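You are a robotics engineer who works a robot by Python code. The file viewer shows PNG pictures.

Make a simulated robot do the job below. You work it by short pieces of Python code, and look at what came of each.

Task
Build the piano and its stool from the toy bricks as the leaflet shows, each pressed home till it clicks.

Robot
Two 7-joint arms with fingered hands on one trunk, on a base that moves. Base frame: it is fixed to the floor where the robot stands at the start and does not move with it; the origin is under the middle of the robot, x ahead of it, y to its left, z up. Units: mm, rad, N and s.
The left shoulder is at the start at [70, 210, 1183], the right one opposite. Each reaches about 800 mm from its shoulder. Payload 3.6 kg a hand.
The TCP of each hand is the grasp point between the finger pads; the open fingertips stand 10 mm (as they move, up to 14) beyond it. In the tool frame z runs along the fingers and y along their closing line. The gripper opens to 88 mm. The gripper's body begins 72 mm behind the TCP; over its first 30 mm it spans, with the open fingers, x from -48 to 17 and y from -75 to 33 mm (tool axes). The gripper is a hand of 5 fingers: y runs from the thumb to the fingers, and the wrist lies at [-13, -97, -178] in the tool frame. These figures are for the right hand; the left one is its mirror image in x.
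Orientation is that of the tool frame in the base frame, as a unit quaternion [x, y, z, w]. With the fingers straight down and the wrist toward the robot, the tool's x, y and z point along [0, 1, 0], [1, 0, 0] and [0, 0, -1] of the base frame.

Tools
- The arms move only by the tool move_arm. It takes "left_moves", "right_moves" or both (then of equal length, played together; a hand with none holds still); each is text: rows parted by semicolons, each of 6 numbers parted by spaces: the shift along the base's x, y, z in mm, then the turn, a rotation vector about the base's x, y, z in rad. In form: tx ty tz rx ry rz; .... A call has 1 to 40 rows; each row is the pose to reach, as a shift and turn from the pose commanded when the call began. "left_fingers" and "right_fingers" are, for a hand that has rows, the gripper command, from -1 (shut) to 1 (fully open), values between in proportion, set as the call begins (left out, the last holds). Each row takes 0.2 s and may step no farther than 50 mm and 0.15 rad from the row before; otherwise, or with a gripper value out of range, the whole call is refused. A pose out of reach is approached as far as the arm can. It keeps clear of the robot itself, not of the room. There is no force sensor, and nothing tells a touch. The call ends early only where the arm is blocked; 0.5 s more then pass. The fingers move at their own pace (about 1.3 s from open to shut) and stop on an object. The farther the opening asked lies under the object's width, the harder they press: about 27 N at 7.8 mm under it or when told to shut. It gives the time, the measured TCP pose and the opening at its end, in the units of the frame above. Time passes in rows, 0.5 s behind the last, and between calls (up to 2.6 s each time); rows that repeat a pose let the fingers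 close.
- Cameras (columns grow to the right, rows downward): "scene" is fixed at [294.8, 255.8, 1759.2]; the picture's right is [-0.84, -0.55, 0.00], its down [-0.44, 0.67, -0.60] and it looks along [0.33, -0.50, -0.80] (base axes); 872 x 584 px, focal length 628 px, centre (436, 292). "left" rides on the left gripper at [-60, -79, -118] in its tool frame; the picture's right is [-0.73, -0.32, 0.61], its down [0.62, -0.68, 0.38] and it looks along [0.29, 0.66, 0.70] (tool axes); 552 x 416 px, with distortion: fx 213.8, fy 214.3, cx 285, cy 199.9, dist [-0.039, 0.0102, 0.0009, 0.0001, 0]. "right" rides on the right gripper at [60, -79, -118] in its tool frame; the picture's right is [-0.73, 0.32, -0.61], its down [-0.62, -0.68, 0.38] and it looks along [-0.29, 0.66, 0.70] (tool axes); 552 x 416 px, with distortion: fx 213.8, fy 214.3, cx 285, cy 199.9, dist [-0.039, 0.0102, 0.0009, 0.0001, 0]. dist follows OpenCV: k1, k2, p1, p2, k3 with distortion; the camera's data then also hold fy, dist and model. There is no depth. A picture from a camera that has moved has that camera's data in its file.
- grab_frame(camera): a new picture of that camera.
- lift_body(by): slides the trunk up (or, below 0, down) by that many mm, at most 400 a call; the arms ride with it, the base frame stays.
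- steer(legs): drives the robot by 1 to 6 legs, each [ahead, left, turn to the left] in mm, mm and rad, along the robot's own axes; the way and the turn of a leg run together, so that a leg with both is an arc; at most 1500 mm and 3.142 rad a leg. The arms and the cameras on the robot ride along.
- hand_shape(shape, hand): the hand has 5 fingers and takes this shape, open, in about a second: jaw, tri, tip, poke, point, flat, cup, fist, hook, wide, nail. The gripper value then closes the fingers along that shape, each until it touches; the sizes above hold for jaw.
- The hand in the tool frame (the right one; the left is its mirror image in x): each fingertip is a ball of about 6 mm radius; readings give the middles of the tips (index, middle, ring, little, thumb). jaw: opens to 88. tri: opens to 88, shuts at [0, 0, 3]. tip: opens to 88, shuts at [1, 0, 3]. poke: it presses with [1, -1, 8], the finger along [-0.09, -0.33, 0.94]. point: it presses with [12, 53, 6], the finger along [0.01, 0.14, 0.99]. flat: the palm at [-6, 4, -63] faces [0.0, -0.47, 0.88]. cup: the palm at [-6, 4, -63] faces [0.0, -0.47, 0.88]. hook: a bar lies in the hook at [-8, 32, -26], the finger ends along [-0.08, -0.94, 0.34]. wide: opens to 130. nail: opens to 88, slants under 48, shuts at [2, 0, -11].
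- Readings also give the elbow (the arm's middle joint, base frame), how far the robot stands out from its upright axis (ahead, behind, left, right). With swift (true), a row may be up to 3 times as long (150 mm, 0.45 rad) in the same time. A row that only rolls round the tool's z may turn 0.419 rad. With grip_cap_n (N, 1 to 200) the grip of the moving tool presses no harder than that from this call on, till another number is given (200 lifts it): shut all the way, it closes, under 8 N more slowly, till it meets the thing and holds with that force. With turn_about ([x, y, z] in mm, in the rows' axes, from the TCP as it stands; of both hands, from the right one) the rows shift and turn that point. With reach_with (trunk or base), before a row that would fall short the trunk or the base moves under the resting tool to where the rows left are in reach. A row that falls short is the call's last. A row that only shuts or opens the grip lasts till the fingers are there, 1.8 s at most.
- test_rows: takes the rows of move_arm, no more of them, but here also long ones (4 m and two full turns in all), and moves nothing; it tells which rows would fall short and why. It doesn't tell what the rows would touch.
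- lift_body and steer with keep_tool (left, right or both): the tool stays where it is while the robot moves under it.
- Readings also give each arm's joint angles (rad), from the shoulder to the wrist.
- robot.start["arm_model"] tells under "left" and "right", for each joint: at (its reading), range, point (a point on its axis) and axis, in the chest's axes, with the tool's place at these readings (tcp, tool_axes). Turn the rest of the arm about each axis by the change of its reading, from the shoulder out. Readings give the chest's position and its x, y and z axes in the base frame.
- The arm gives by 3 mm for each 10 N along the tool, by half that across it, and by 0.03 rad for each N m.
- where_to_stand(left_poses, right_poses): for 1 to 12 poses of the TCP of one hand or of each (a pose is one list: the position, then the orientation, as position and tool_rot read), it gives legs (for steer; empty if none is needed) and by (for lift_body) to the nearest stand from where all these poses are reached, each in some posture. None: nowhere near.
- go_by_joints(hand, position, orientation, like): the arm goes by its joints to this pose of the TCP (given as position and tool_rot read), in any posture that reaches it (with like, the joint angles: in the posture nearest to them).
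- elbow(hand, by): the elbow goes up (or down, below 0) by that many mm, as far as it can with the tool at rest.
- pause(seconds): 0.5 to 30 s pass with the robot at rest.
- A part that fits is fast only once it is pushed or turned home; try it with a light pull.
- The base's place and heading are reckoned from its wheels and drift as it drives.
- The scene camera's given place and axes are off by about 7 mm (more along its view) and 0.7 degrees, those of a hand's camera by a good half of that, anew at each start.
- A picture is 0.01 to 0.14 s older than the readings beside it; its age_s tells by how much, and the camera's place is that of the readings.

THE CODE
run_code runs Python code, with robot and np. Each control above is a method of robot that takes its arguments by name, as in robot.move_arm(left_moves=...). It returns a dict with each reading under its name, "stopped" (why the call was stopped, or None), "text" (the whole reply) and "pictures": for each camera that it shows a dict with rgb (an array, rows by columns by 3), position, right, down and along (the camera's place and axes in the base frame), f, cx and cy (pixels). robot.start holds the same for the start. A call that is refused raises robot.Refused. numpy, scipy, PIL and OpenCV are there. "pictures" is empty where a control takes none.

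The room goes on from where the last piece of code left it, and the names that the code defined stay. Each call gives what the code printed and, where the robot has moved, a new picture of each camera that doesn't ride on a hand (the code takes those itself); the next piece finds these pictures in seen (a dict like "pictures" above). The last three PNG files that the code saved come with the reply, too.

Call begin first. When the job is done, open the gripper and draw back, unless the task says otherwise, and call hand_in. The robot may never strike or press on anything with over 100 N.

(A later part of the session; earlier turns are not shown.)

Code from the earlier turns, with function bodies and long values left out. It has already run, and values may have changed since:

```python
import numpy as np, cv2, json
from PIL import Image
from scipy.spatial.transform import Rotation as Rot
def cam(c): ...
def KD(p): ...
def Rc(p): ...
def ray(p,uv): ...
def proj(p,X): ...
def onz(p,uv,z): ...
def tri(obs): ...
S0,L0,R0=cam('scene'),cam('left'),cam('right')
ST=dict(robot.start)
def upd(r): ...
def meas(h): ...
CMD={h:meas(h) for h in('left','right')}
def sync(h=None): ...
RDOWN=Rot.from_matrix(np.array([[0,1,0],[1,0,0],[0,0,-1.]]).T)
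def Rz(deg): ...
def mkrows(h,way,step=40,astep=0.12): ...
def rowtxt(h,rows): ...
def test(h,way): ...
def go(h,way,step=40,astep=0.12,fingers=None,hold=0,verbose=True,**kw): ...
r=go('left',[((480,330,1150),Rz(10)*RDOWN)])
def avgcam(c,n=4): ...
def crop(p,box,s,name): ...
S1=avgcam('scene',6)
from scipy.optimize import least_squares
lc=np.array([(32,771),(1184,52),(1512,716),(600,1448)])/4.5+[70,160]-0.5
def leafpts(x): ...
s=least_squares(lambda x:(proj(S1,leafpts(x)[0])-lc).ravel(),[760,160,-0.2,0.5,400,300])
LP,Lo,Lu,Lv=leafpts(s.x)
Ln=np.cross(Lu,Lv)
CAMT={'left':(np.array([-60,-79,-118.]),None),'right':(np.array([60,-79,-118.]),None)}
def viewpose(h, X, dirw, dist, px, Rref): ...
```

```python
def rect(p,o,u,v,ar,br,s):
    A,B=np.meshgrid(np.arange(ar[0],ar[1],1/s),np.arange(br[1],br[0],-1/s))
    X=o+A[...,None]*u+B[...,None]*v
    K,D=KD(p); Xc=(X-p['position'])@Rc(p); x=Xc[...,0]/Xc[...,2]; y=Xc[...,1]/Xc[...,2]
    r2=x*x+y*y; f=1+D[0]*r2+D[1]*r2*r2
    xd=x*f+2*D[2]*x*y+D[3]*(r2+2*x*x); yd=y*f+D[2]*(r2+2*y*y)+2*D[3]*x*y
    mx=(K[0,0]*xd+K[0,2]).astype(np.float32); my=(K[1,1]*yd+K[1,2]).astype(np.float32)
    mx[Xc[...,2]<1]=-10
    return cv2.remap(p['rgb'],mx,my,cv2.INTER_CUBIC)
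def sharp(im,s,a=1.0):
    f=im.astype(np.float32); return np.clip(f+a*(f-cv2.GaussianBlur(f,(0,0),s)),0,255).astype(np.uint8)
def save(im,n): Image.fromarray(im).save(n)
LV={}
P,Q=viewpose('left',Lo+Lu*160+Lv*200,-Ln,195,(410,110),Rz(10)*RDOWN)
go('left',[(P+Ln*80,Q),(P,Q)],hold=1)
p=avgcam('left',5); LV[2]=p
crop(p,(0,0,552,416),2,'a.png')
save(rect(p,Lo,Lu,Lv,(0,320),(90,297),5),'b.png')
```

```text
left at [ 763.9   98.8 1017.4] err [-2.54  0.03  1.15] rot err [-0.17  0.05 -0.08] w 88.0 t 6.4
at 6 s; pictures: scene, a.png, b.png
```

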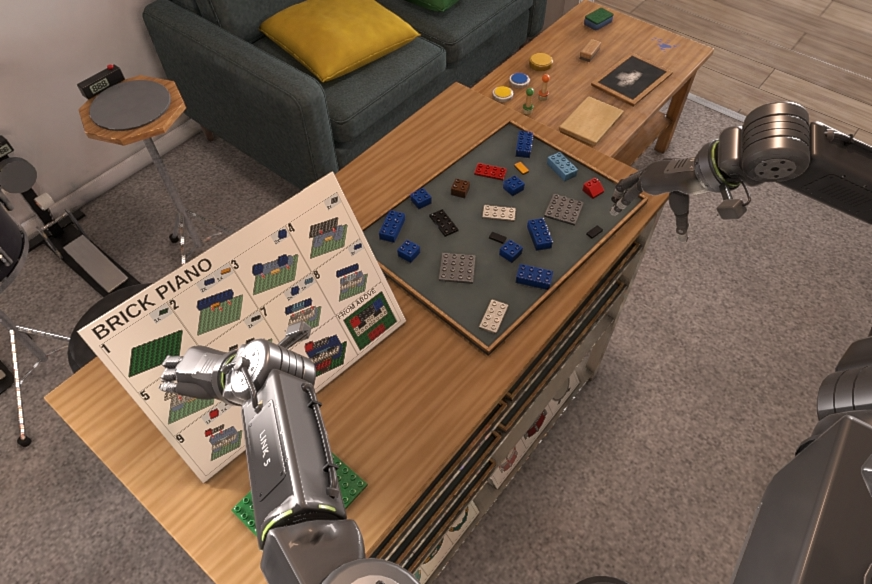

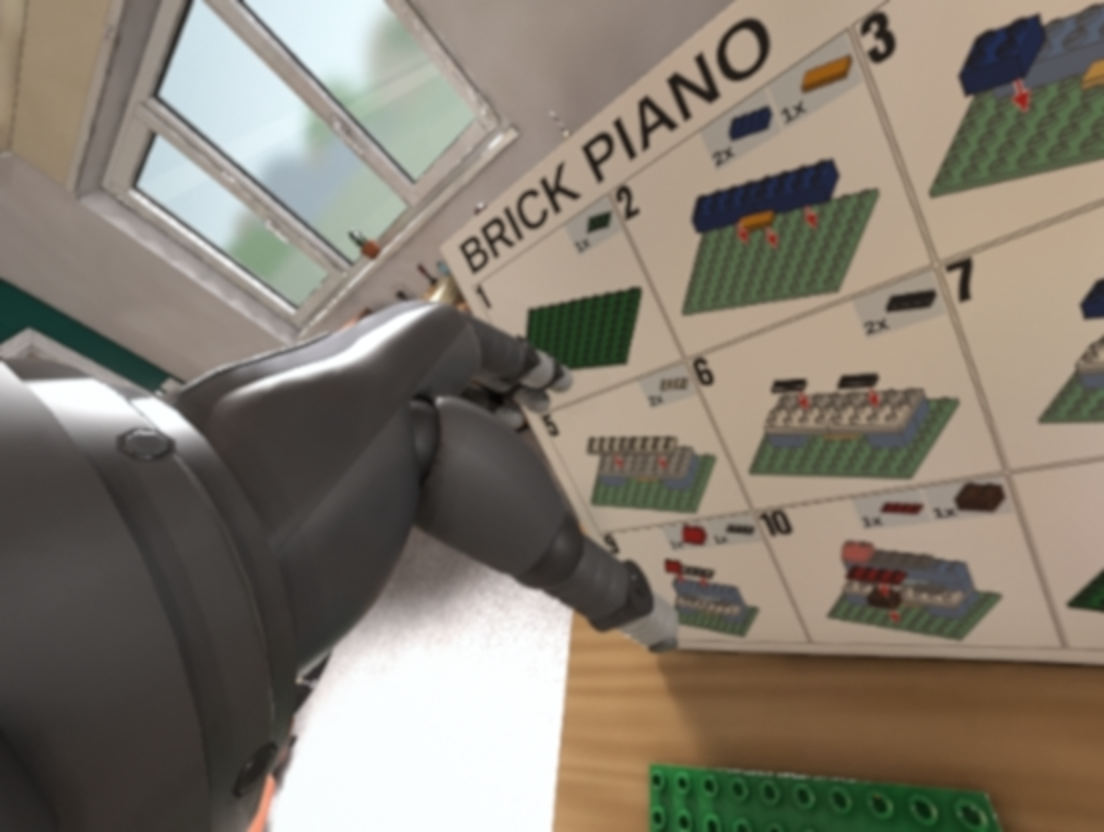

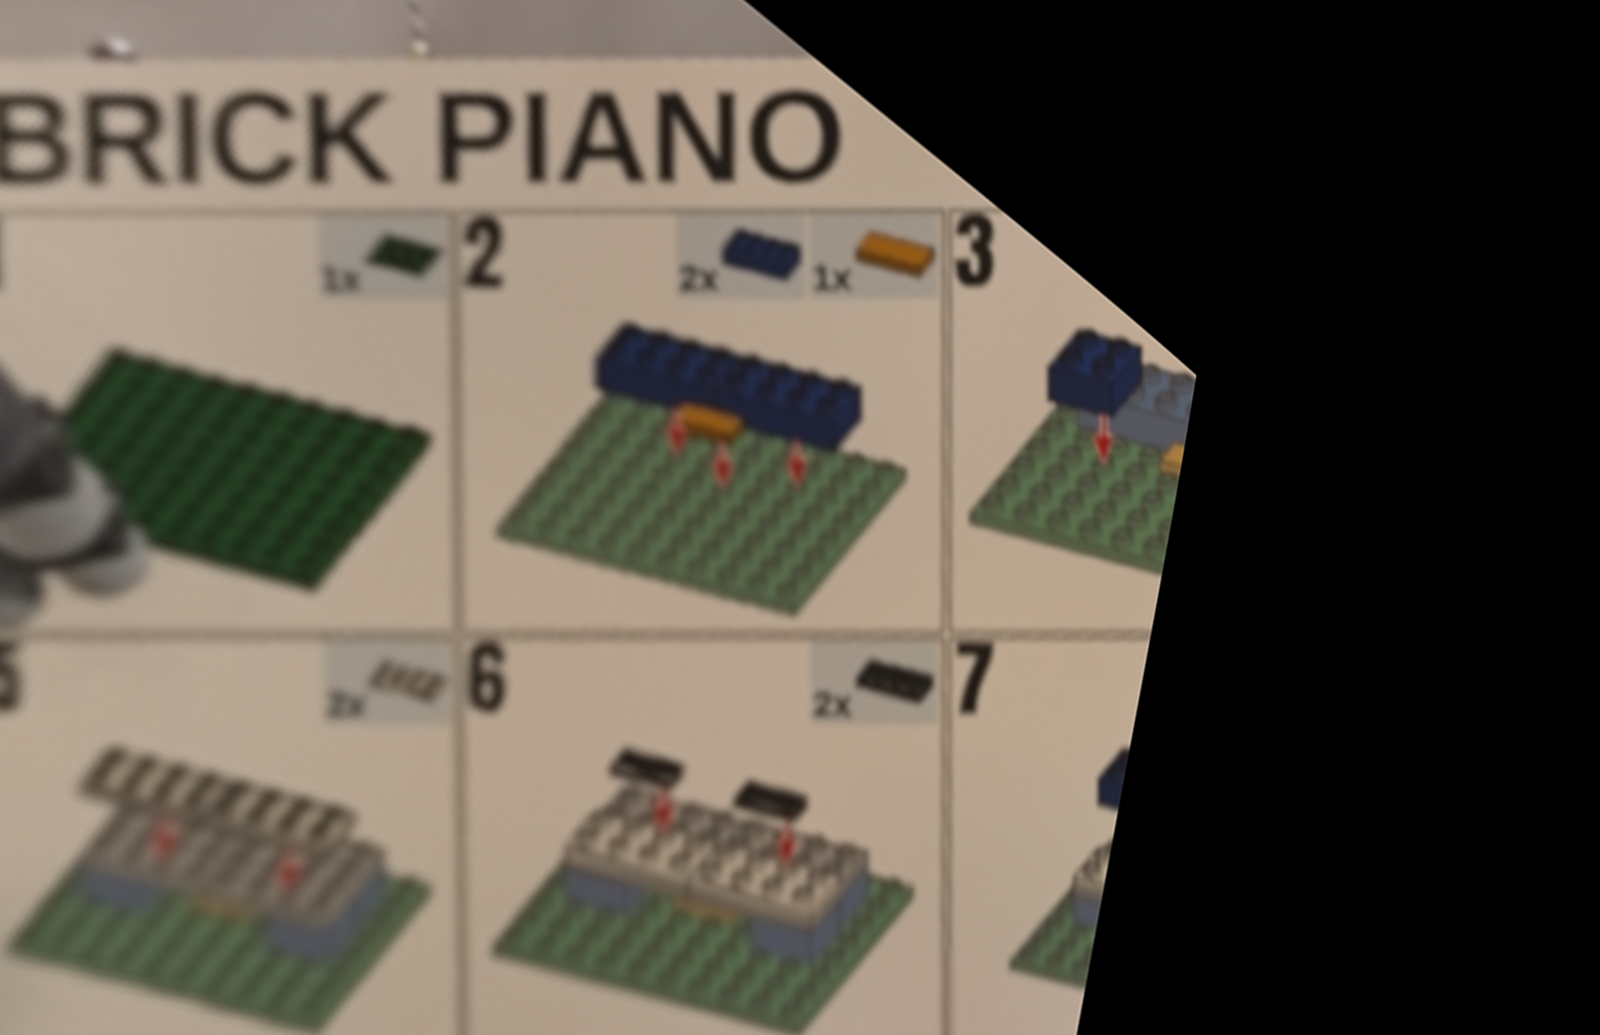

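```python
cells={1:(42,208),2:(140,208),3:(238,208),4:(336,208),5:(42,124),6:(140,124),7:(238,124),8:(336,124),9:(42,42),10:(140,42),11:(238,42),12:(336,42)}
VP={}
for k,(a,b) in cells.items():
    X=Lo+Lu*a+Lv*b
    P,Q=viewpose('left',X,-Ln,150,(455,125),Rz(10)*RDOWN)
    tips=Q.apply(np.array(ST['left_fingertips']))+P
    VP[k]=(P,Q)
    print(k,P,Q.as_matrix()[:,2],round(((tips-Lo)@Ln).min()),round(tips[:,2].min()),test('left',[(P,Q)])[:130].split('\n')[0])
```

```text
1 [ 835.28  216.89 1013.52] [ 0.39  0.04 -0.92] 14 994 left hand would fall short: row 1 (row 1: the arm is stretched; short by 18.0 mm and 0.017 rad; no clear posture reaches the last 
2 [ 815.48  120.91 1013.52] [ 0.39  0.04 -0.92] 14 994 every row is in reach
3 [ 795.68   24.93 1013.52] [ 0.39  0.04 -0.92] 14 994 left hand would fall short: row 1 (row 1: the arm is stretched; short by 8.0 mm and 0.017 rad; no clear posture reaches the last p
4 [ 775.89  -71.05 1013.52] [ 0.39  0.04 -0.92] 14 994 left hand would fall short: row 1 (row 1: the arm is stretched; short by 54.0 mm and 0.052 rad; no clear posture reaches the last 
5 [793.16 225.58 941.36] [ 0.39  0.04 -0.92] 14 922 every row is in reach
6 [773.36 129.6  941.36] [ 0.39  0.04 -0.92] 14 922 every row is in reach
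7 [753.57  33.62 941.36] [ 0.39  0.04 -0.92] 14 922 every row is in reach
8 [733.77 -62.36 941.36] [ 0.39  0.04 -0.92] 14 922 every row is in reach
9 [752.04 234.06 870.92] [ 0.39  0.04 -0.92] 14 851 every row is in reach
10 [732.25 138.08 870.92] [ 0.39  0.04 -0.92] 14 851 every row is in reach
11 [712.45  42.1  870.92] [ 0.39  0.04 -0.92] 14 851 every row is in reach
12 [692.65 -53.88 870.92] [ 0.39  0.04 -0.92] 14 851 every row is in reach
at 6 s; pictures: scene
```

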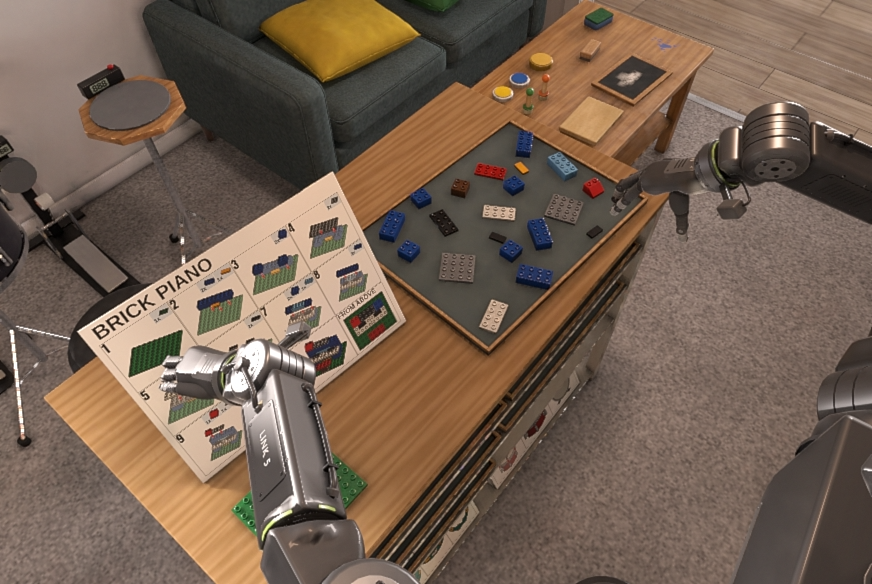

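```python
def viewcell(k,dist=152,px=(455,125),dirw=None,off=(0,0)):
    a,b=cells[k]; X=Lo+Lu*(a+off[0])+Lv*(b+off[1])
    P,Q=viewpose('left',X,-Ln if dirw is None else dirw,dist,px,Rz(10)*RDOWN)
    go('left',[(P,Q)],hold=2)
    p=avgcam('left',6); LV[k]=p
    return rect(p,Lo,Lu,Lv,(a-55,a+55),(b-45,b+45),11)
go('left',[CMD['left']],fingers=-0.85,hold=3)
save(sharp(viewcell(2),7,1.2),'a.png')
save(sharp(viewcell(3,165),7,1.2),'b.png')
save(sharp(viewcell(4,185,(475,125),dirw=-Ln+0.35*Lu+0.15*Lv),7,1.2),'c.png')
```

```text
left at [ 765.    99.6 1016.6] err [-1.44  0.83  0.35] rot err [-0.17  0.05 -0.08] w 5.2 t 9.1
left at [ 812.9  122.2 1015.7] err [-0.9   0.94  1.16] rot err [ 0.03 -0.16  0.26] w 5.2 t 11.1
left at [ 779.6   28.9 1022.3] err [-3.47  1.37  1.11] rot err [ 0.03 -0.16  0.26] w 5.2 t 12.4
left at [776.6 -48.  998.2] err [-1.12  1.69  1.95] rot err [-0.13  0.   -0.03] w 5.2 t 14.2
at 14 s; pictures: scene, a.png, b.png, c.png
```

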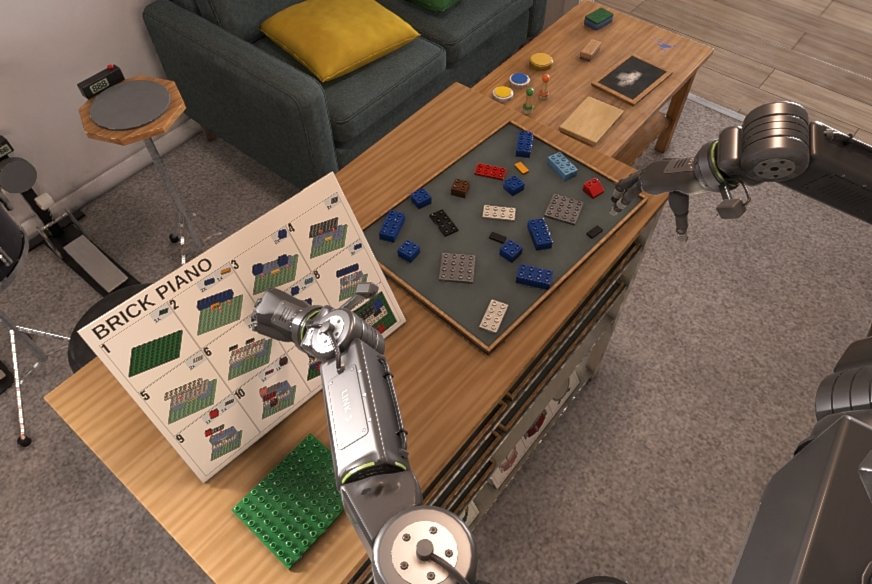

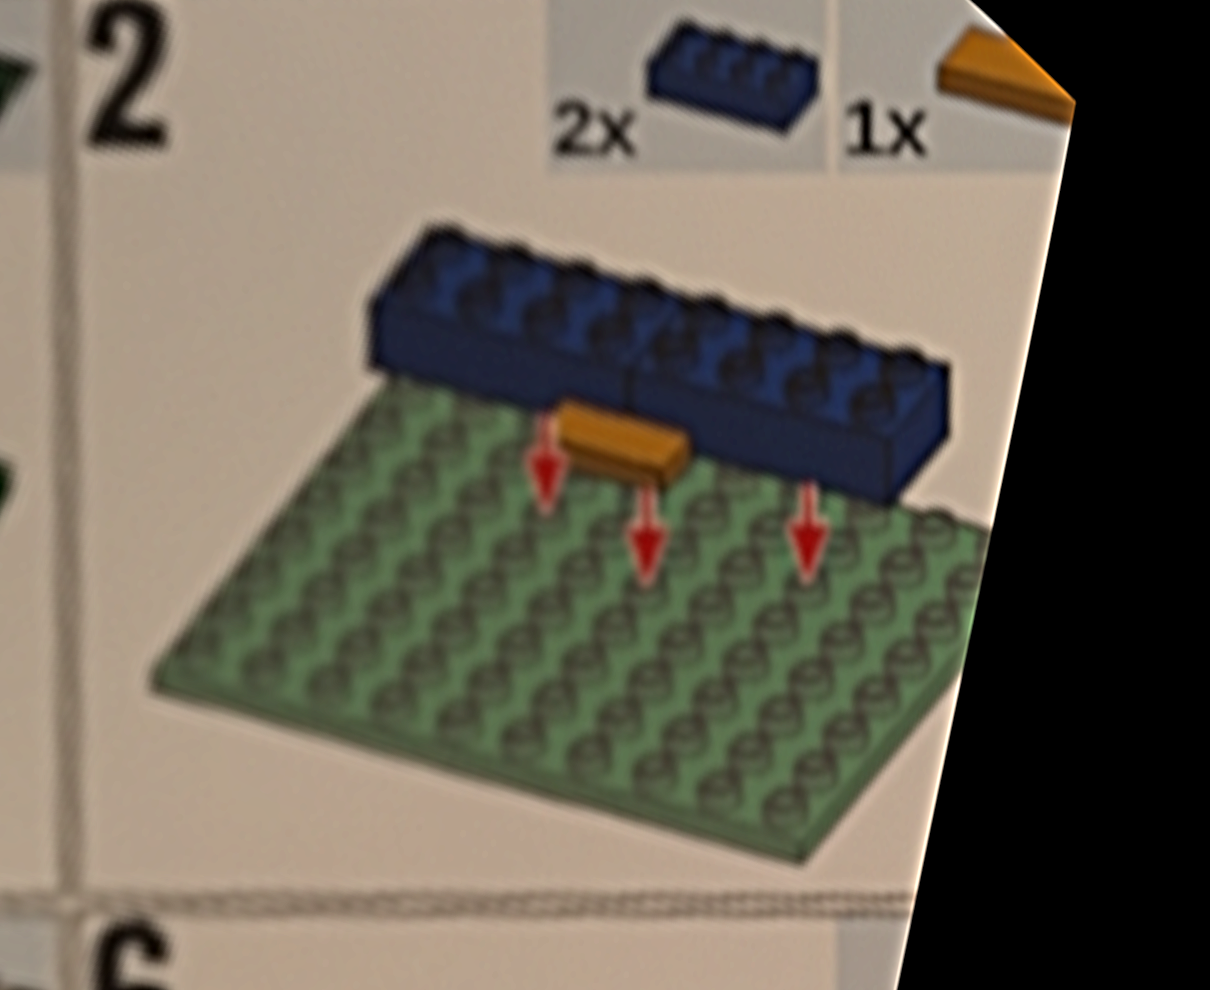

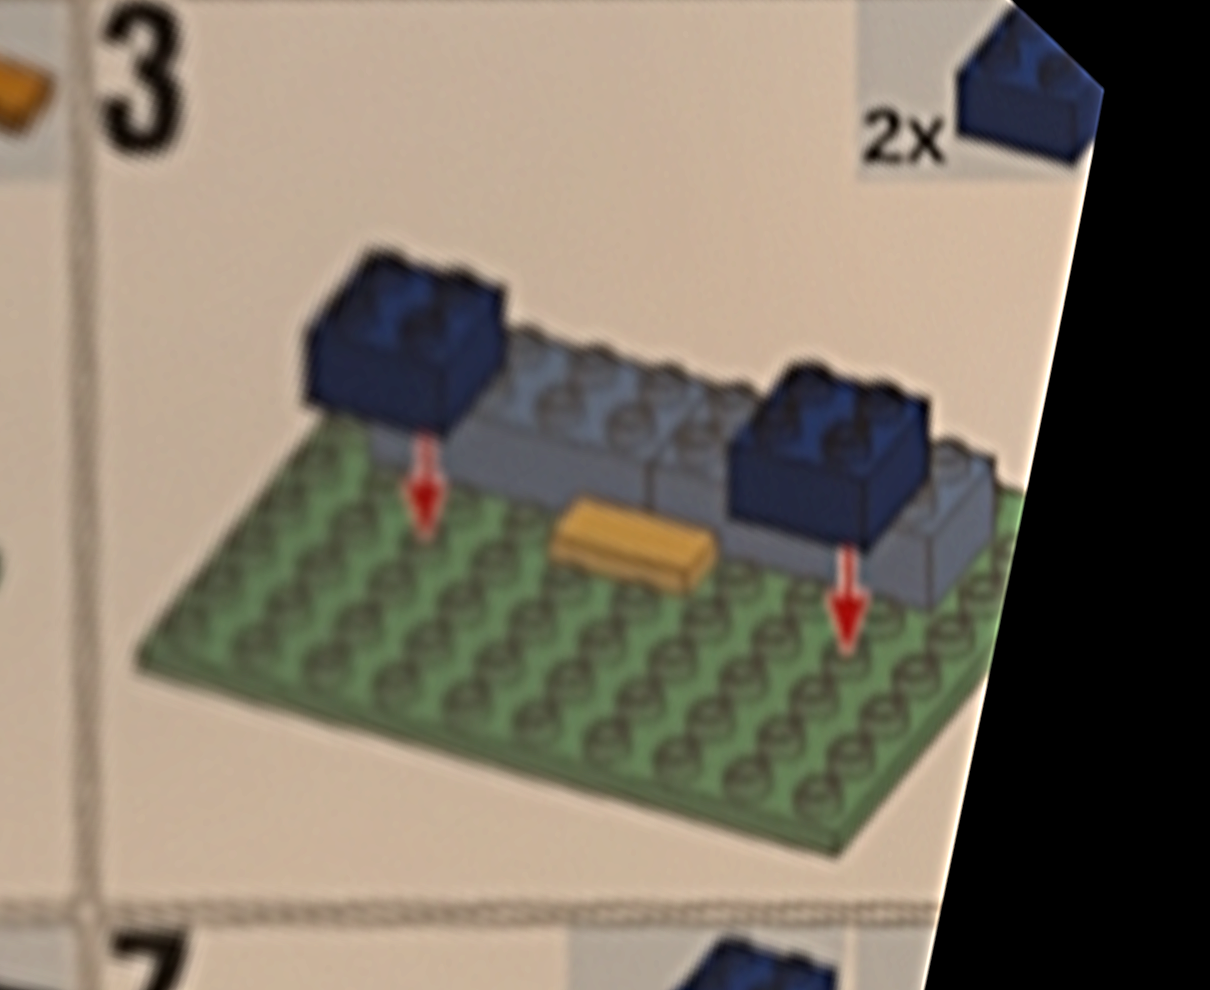

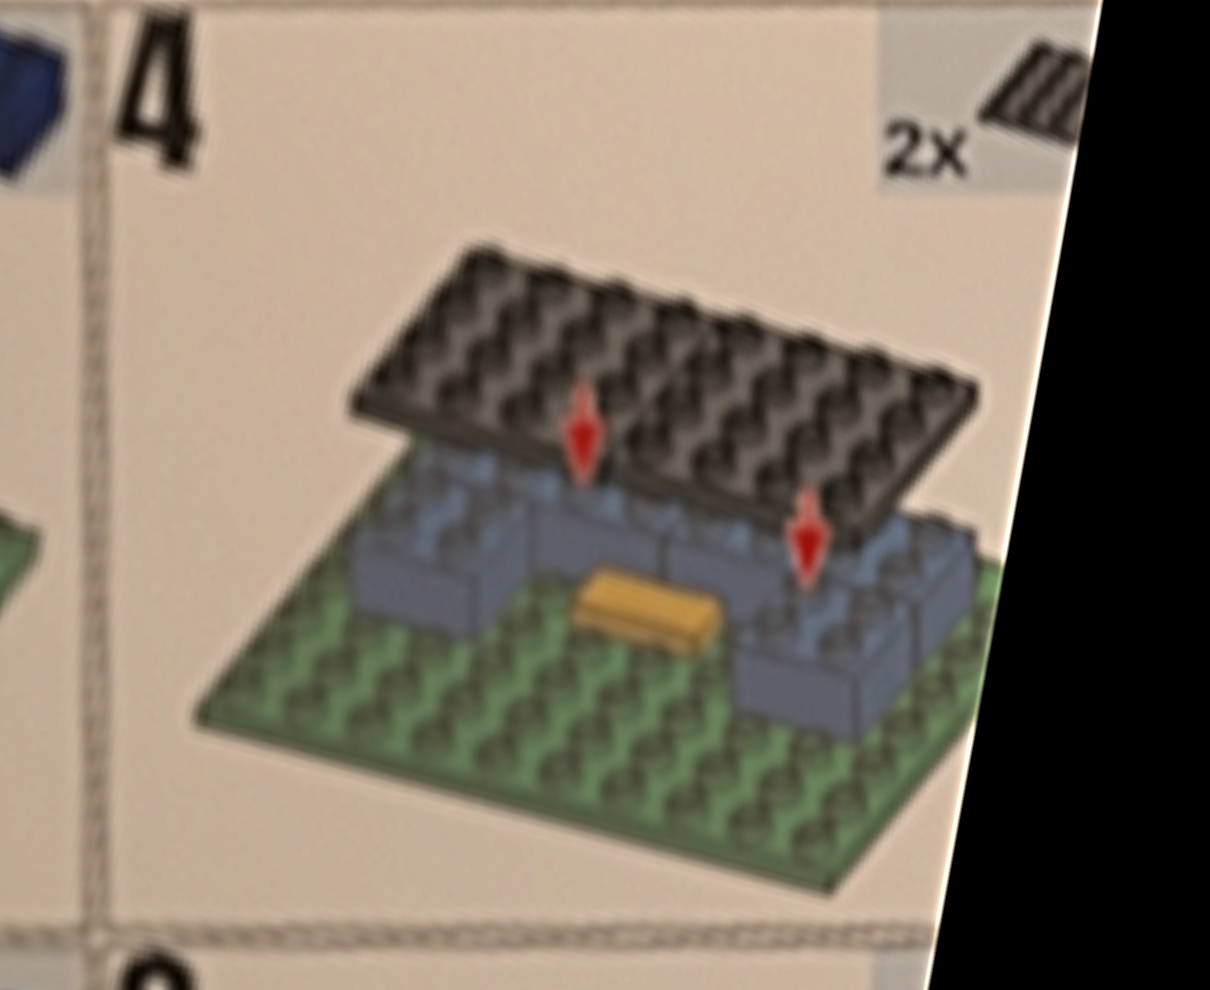

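```python
save(sharp(viewcell(8,155,off=(8,0)),7,1.2),'a.png')
save(sharp(viewcell(7,150,off=(8,0)),7,1.2),'b.png')
save(sharp(viewcell(6,150,off=(8,0)),7,1.2),'c.png')
```

```text
left at [726.2 -67.8 944.2] err [-1.75  1.53  0.28] rot err [ 0.09  0.   -0.14] w 5.2 t 15.8
left at [749.4  27.8 943.3] err [-2.55  2.02  1.94] rot err [-0.07 -0.02 -0.18] w 5.2 t 17.0
left at [769.9 124.4 944.6] err [-1.85  2.64  3.24] rot err [ 0.01  0.08 -0.25] w 5.2 t 18.2
at 18 s; pictures: scene, a.png, b.png, c.png
```

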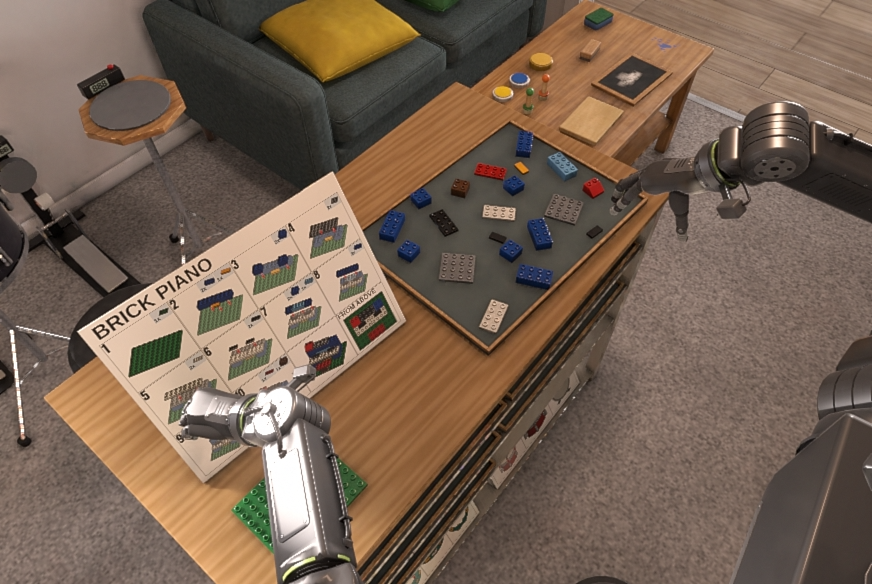

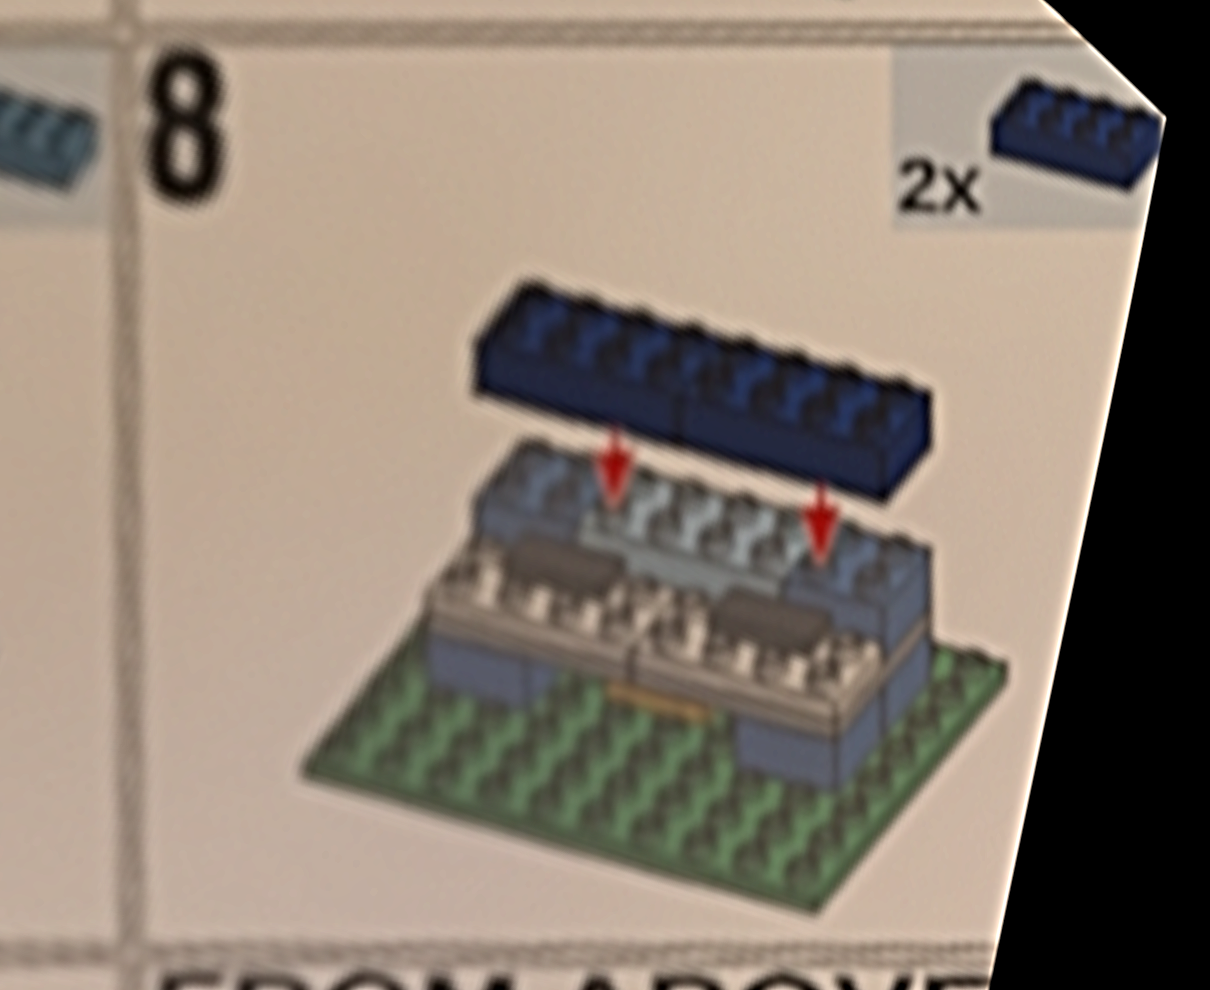

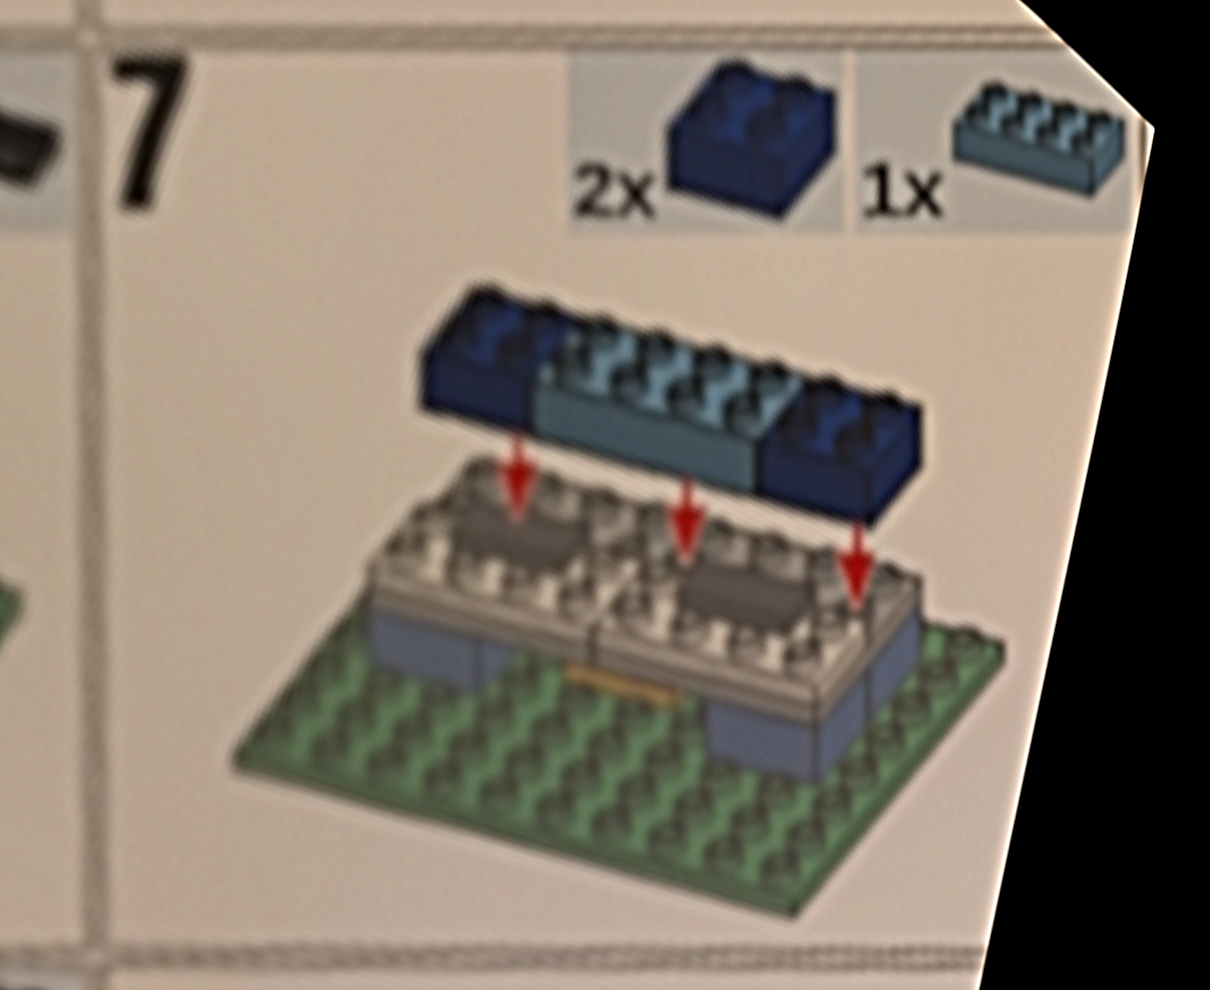

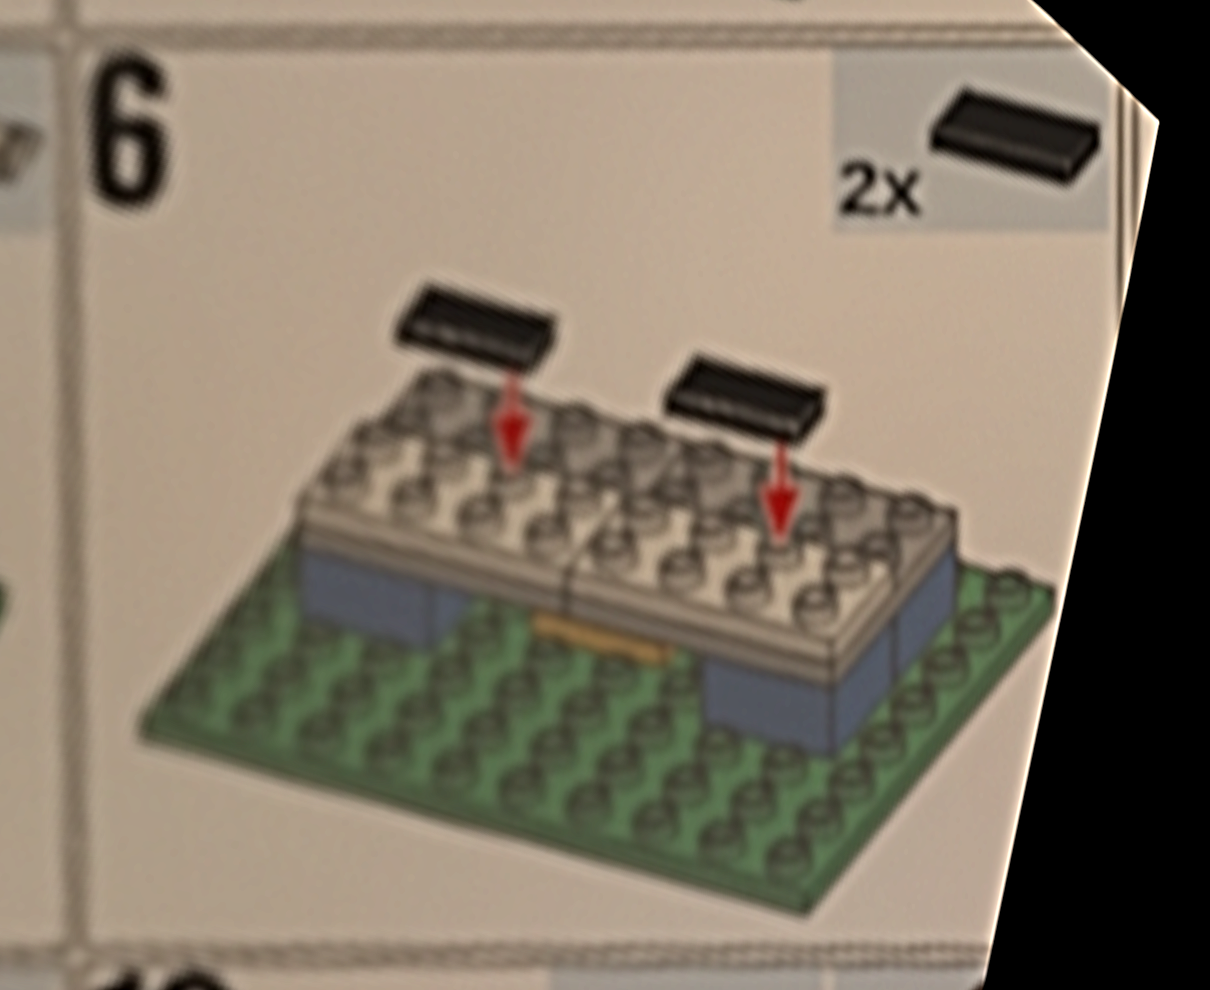

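```python
save(sharp(viewcell(5,150,off=(8,0)),7,1.2),'a.png')
dw=-Ln-0.15*Lv
save(sharp(viewcell(9,150,dirw=dw,off=(8,0)),7,1.2),'b.png')
save(sharp(viewcell(10,150,dirw=dw,off=(8,0)),7,1.2),'c.png')
```

```text
left at [790.1 219.9 943.9] err [-1.44  2.16  2.54] rot err [ 0.01  0.08 -0.25] w 5.2 t 19.3
left at [748.8 229.5 880.8] err [-2.15  2.93  0.89] rot err [-0.13  0.04 -0.19] w 5.2 t 20.6
left at [730.4 132.5 881.8] err [-0.75  1.91  1.89] rot err [-0.13  0.04 -0.19] w 5.2 t 22.1
at 22 s; pictures: scene, a.png, b.png, c.png
```

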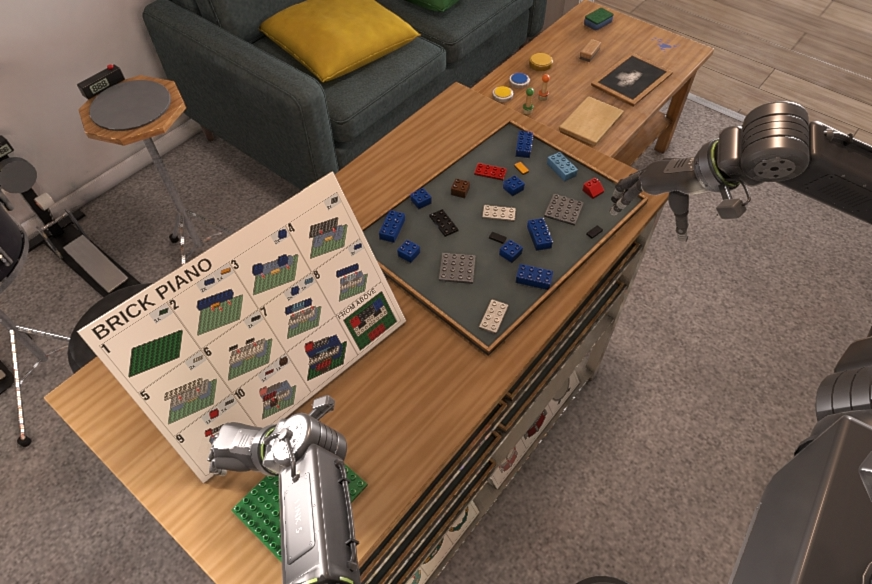

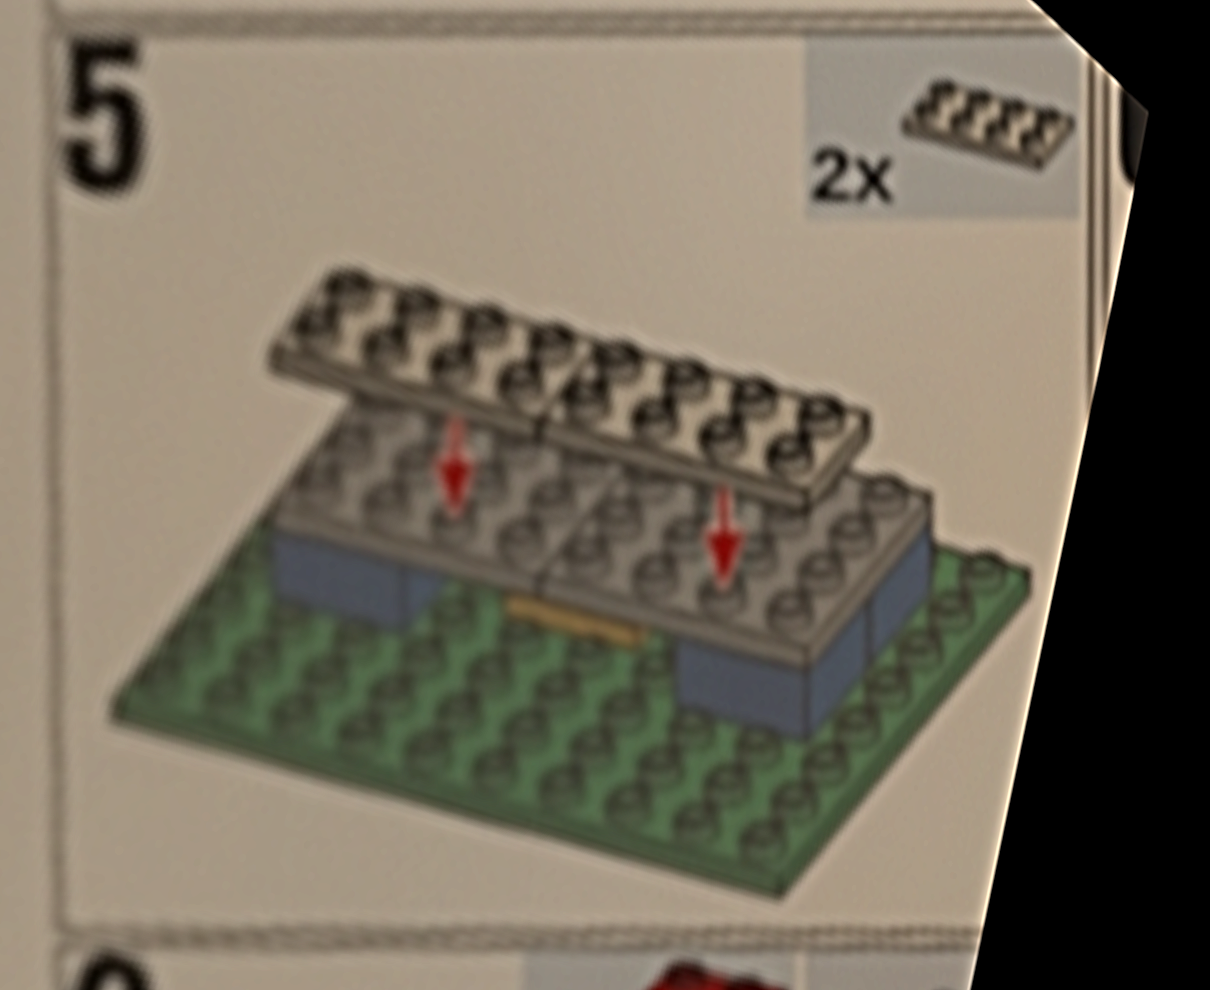

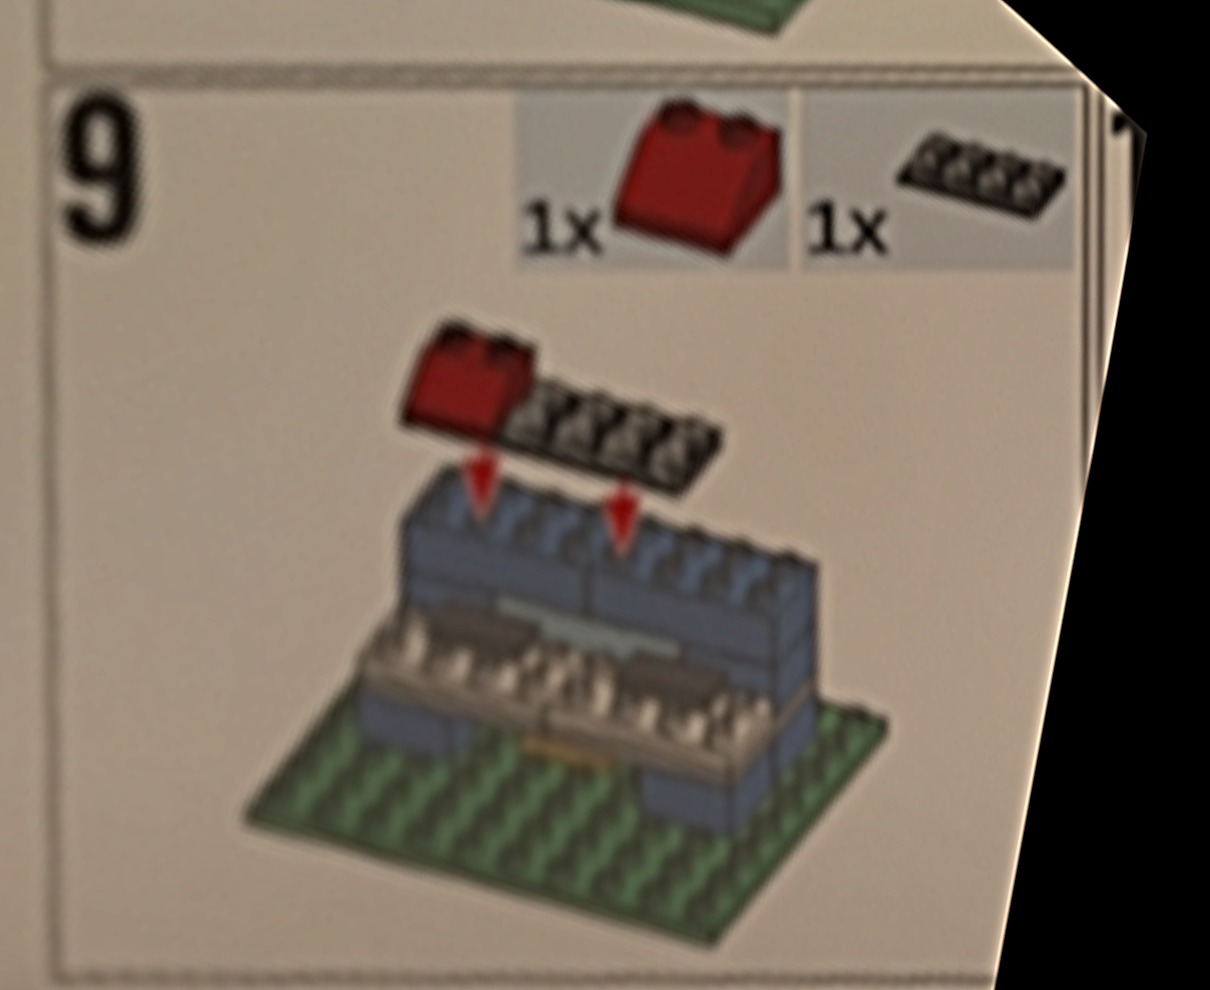

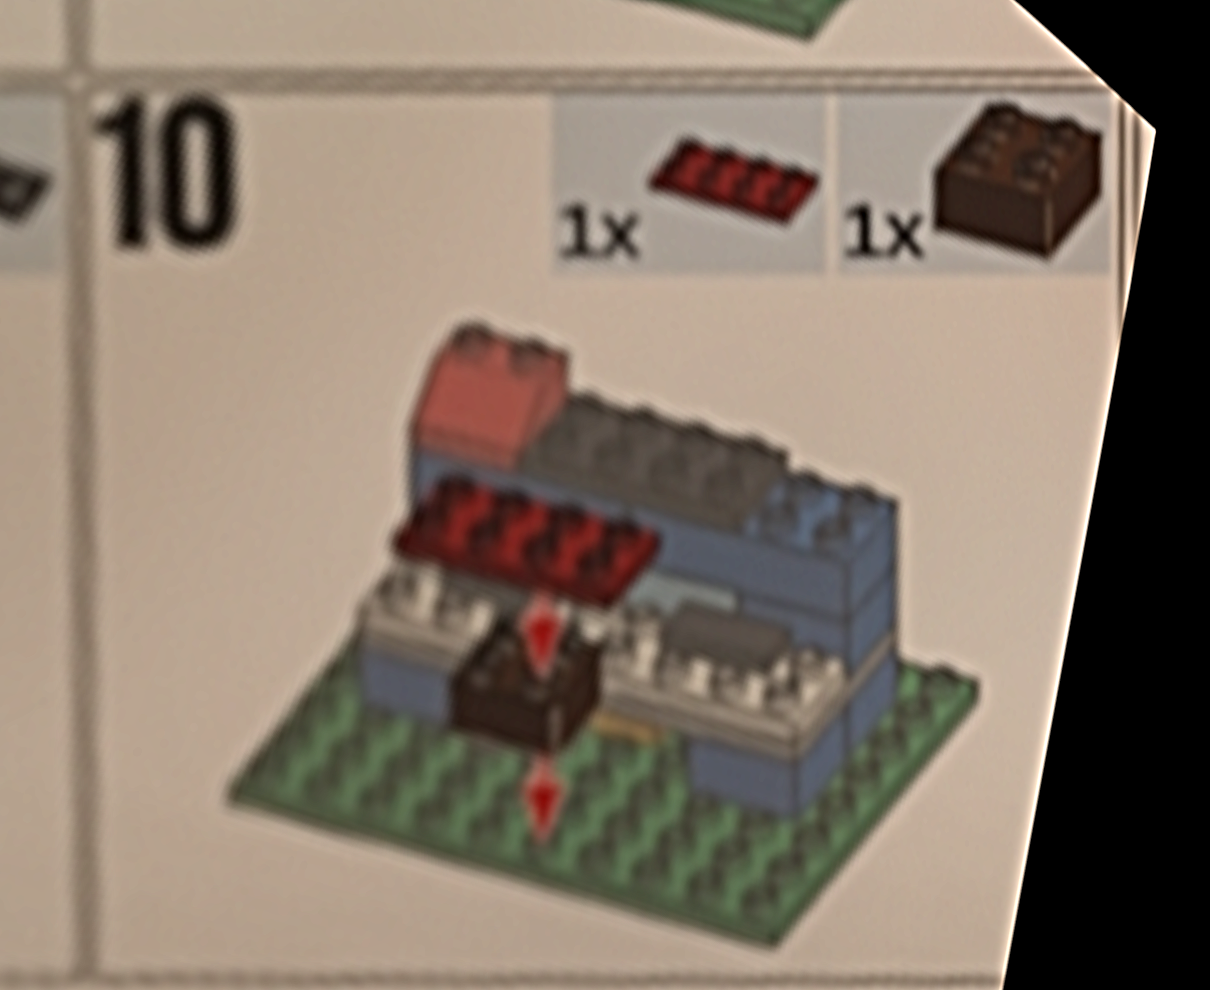

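```python
save(sharp(viewcell(11,150,dirw=dw,off=(8,0)),7,1.2),'a.png')
im=viewcell(12,150,dirw=dw,off=(12,0))
save(sharp(im,7,1.2),'b.png')
save((255*(sharp(im,7,1.2)/255.)**0.55).astype(np.uint8),'c.png')
```

```text
left at [708.5  36.4 881.4] err [-2.85  1.79  1.49] rot err [-0.17  0.21 -0.12] w 5.2 t 23.3
left at [689.8 -64.1 881.2] err [-0.95  1.19  1.29] rot err [ 0.01  0.08 -0.1 ] w 5.2 t 24.8
at 25 s; pictures: scene, a.png, b.png, c.png
```

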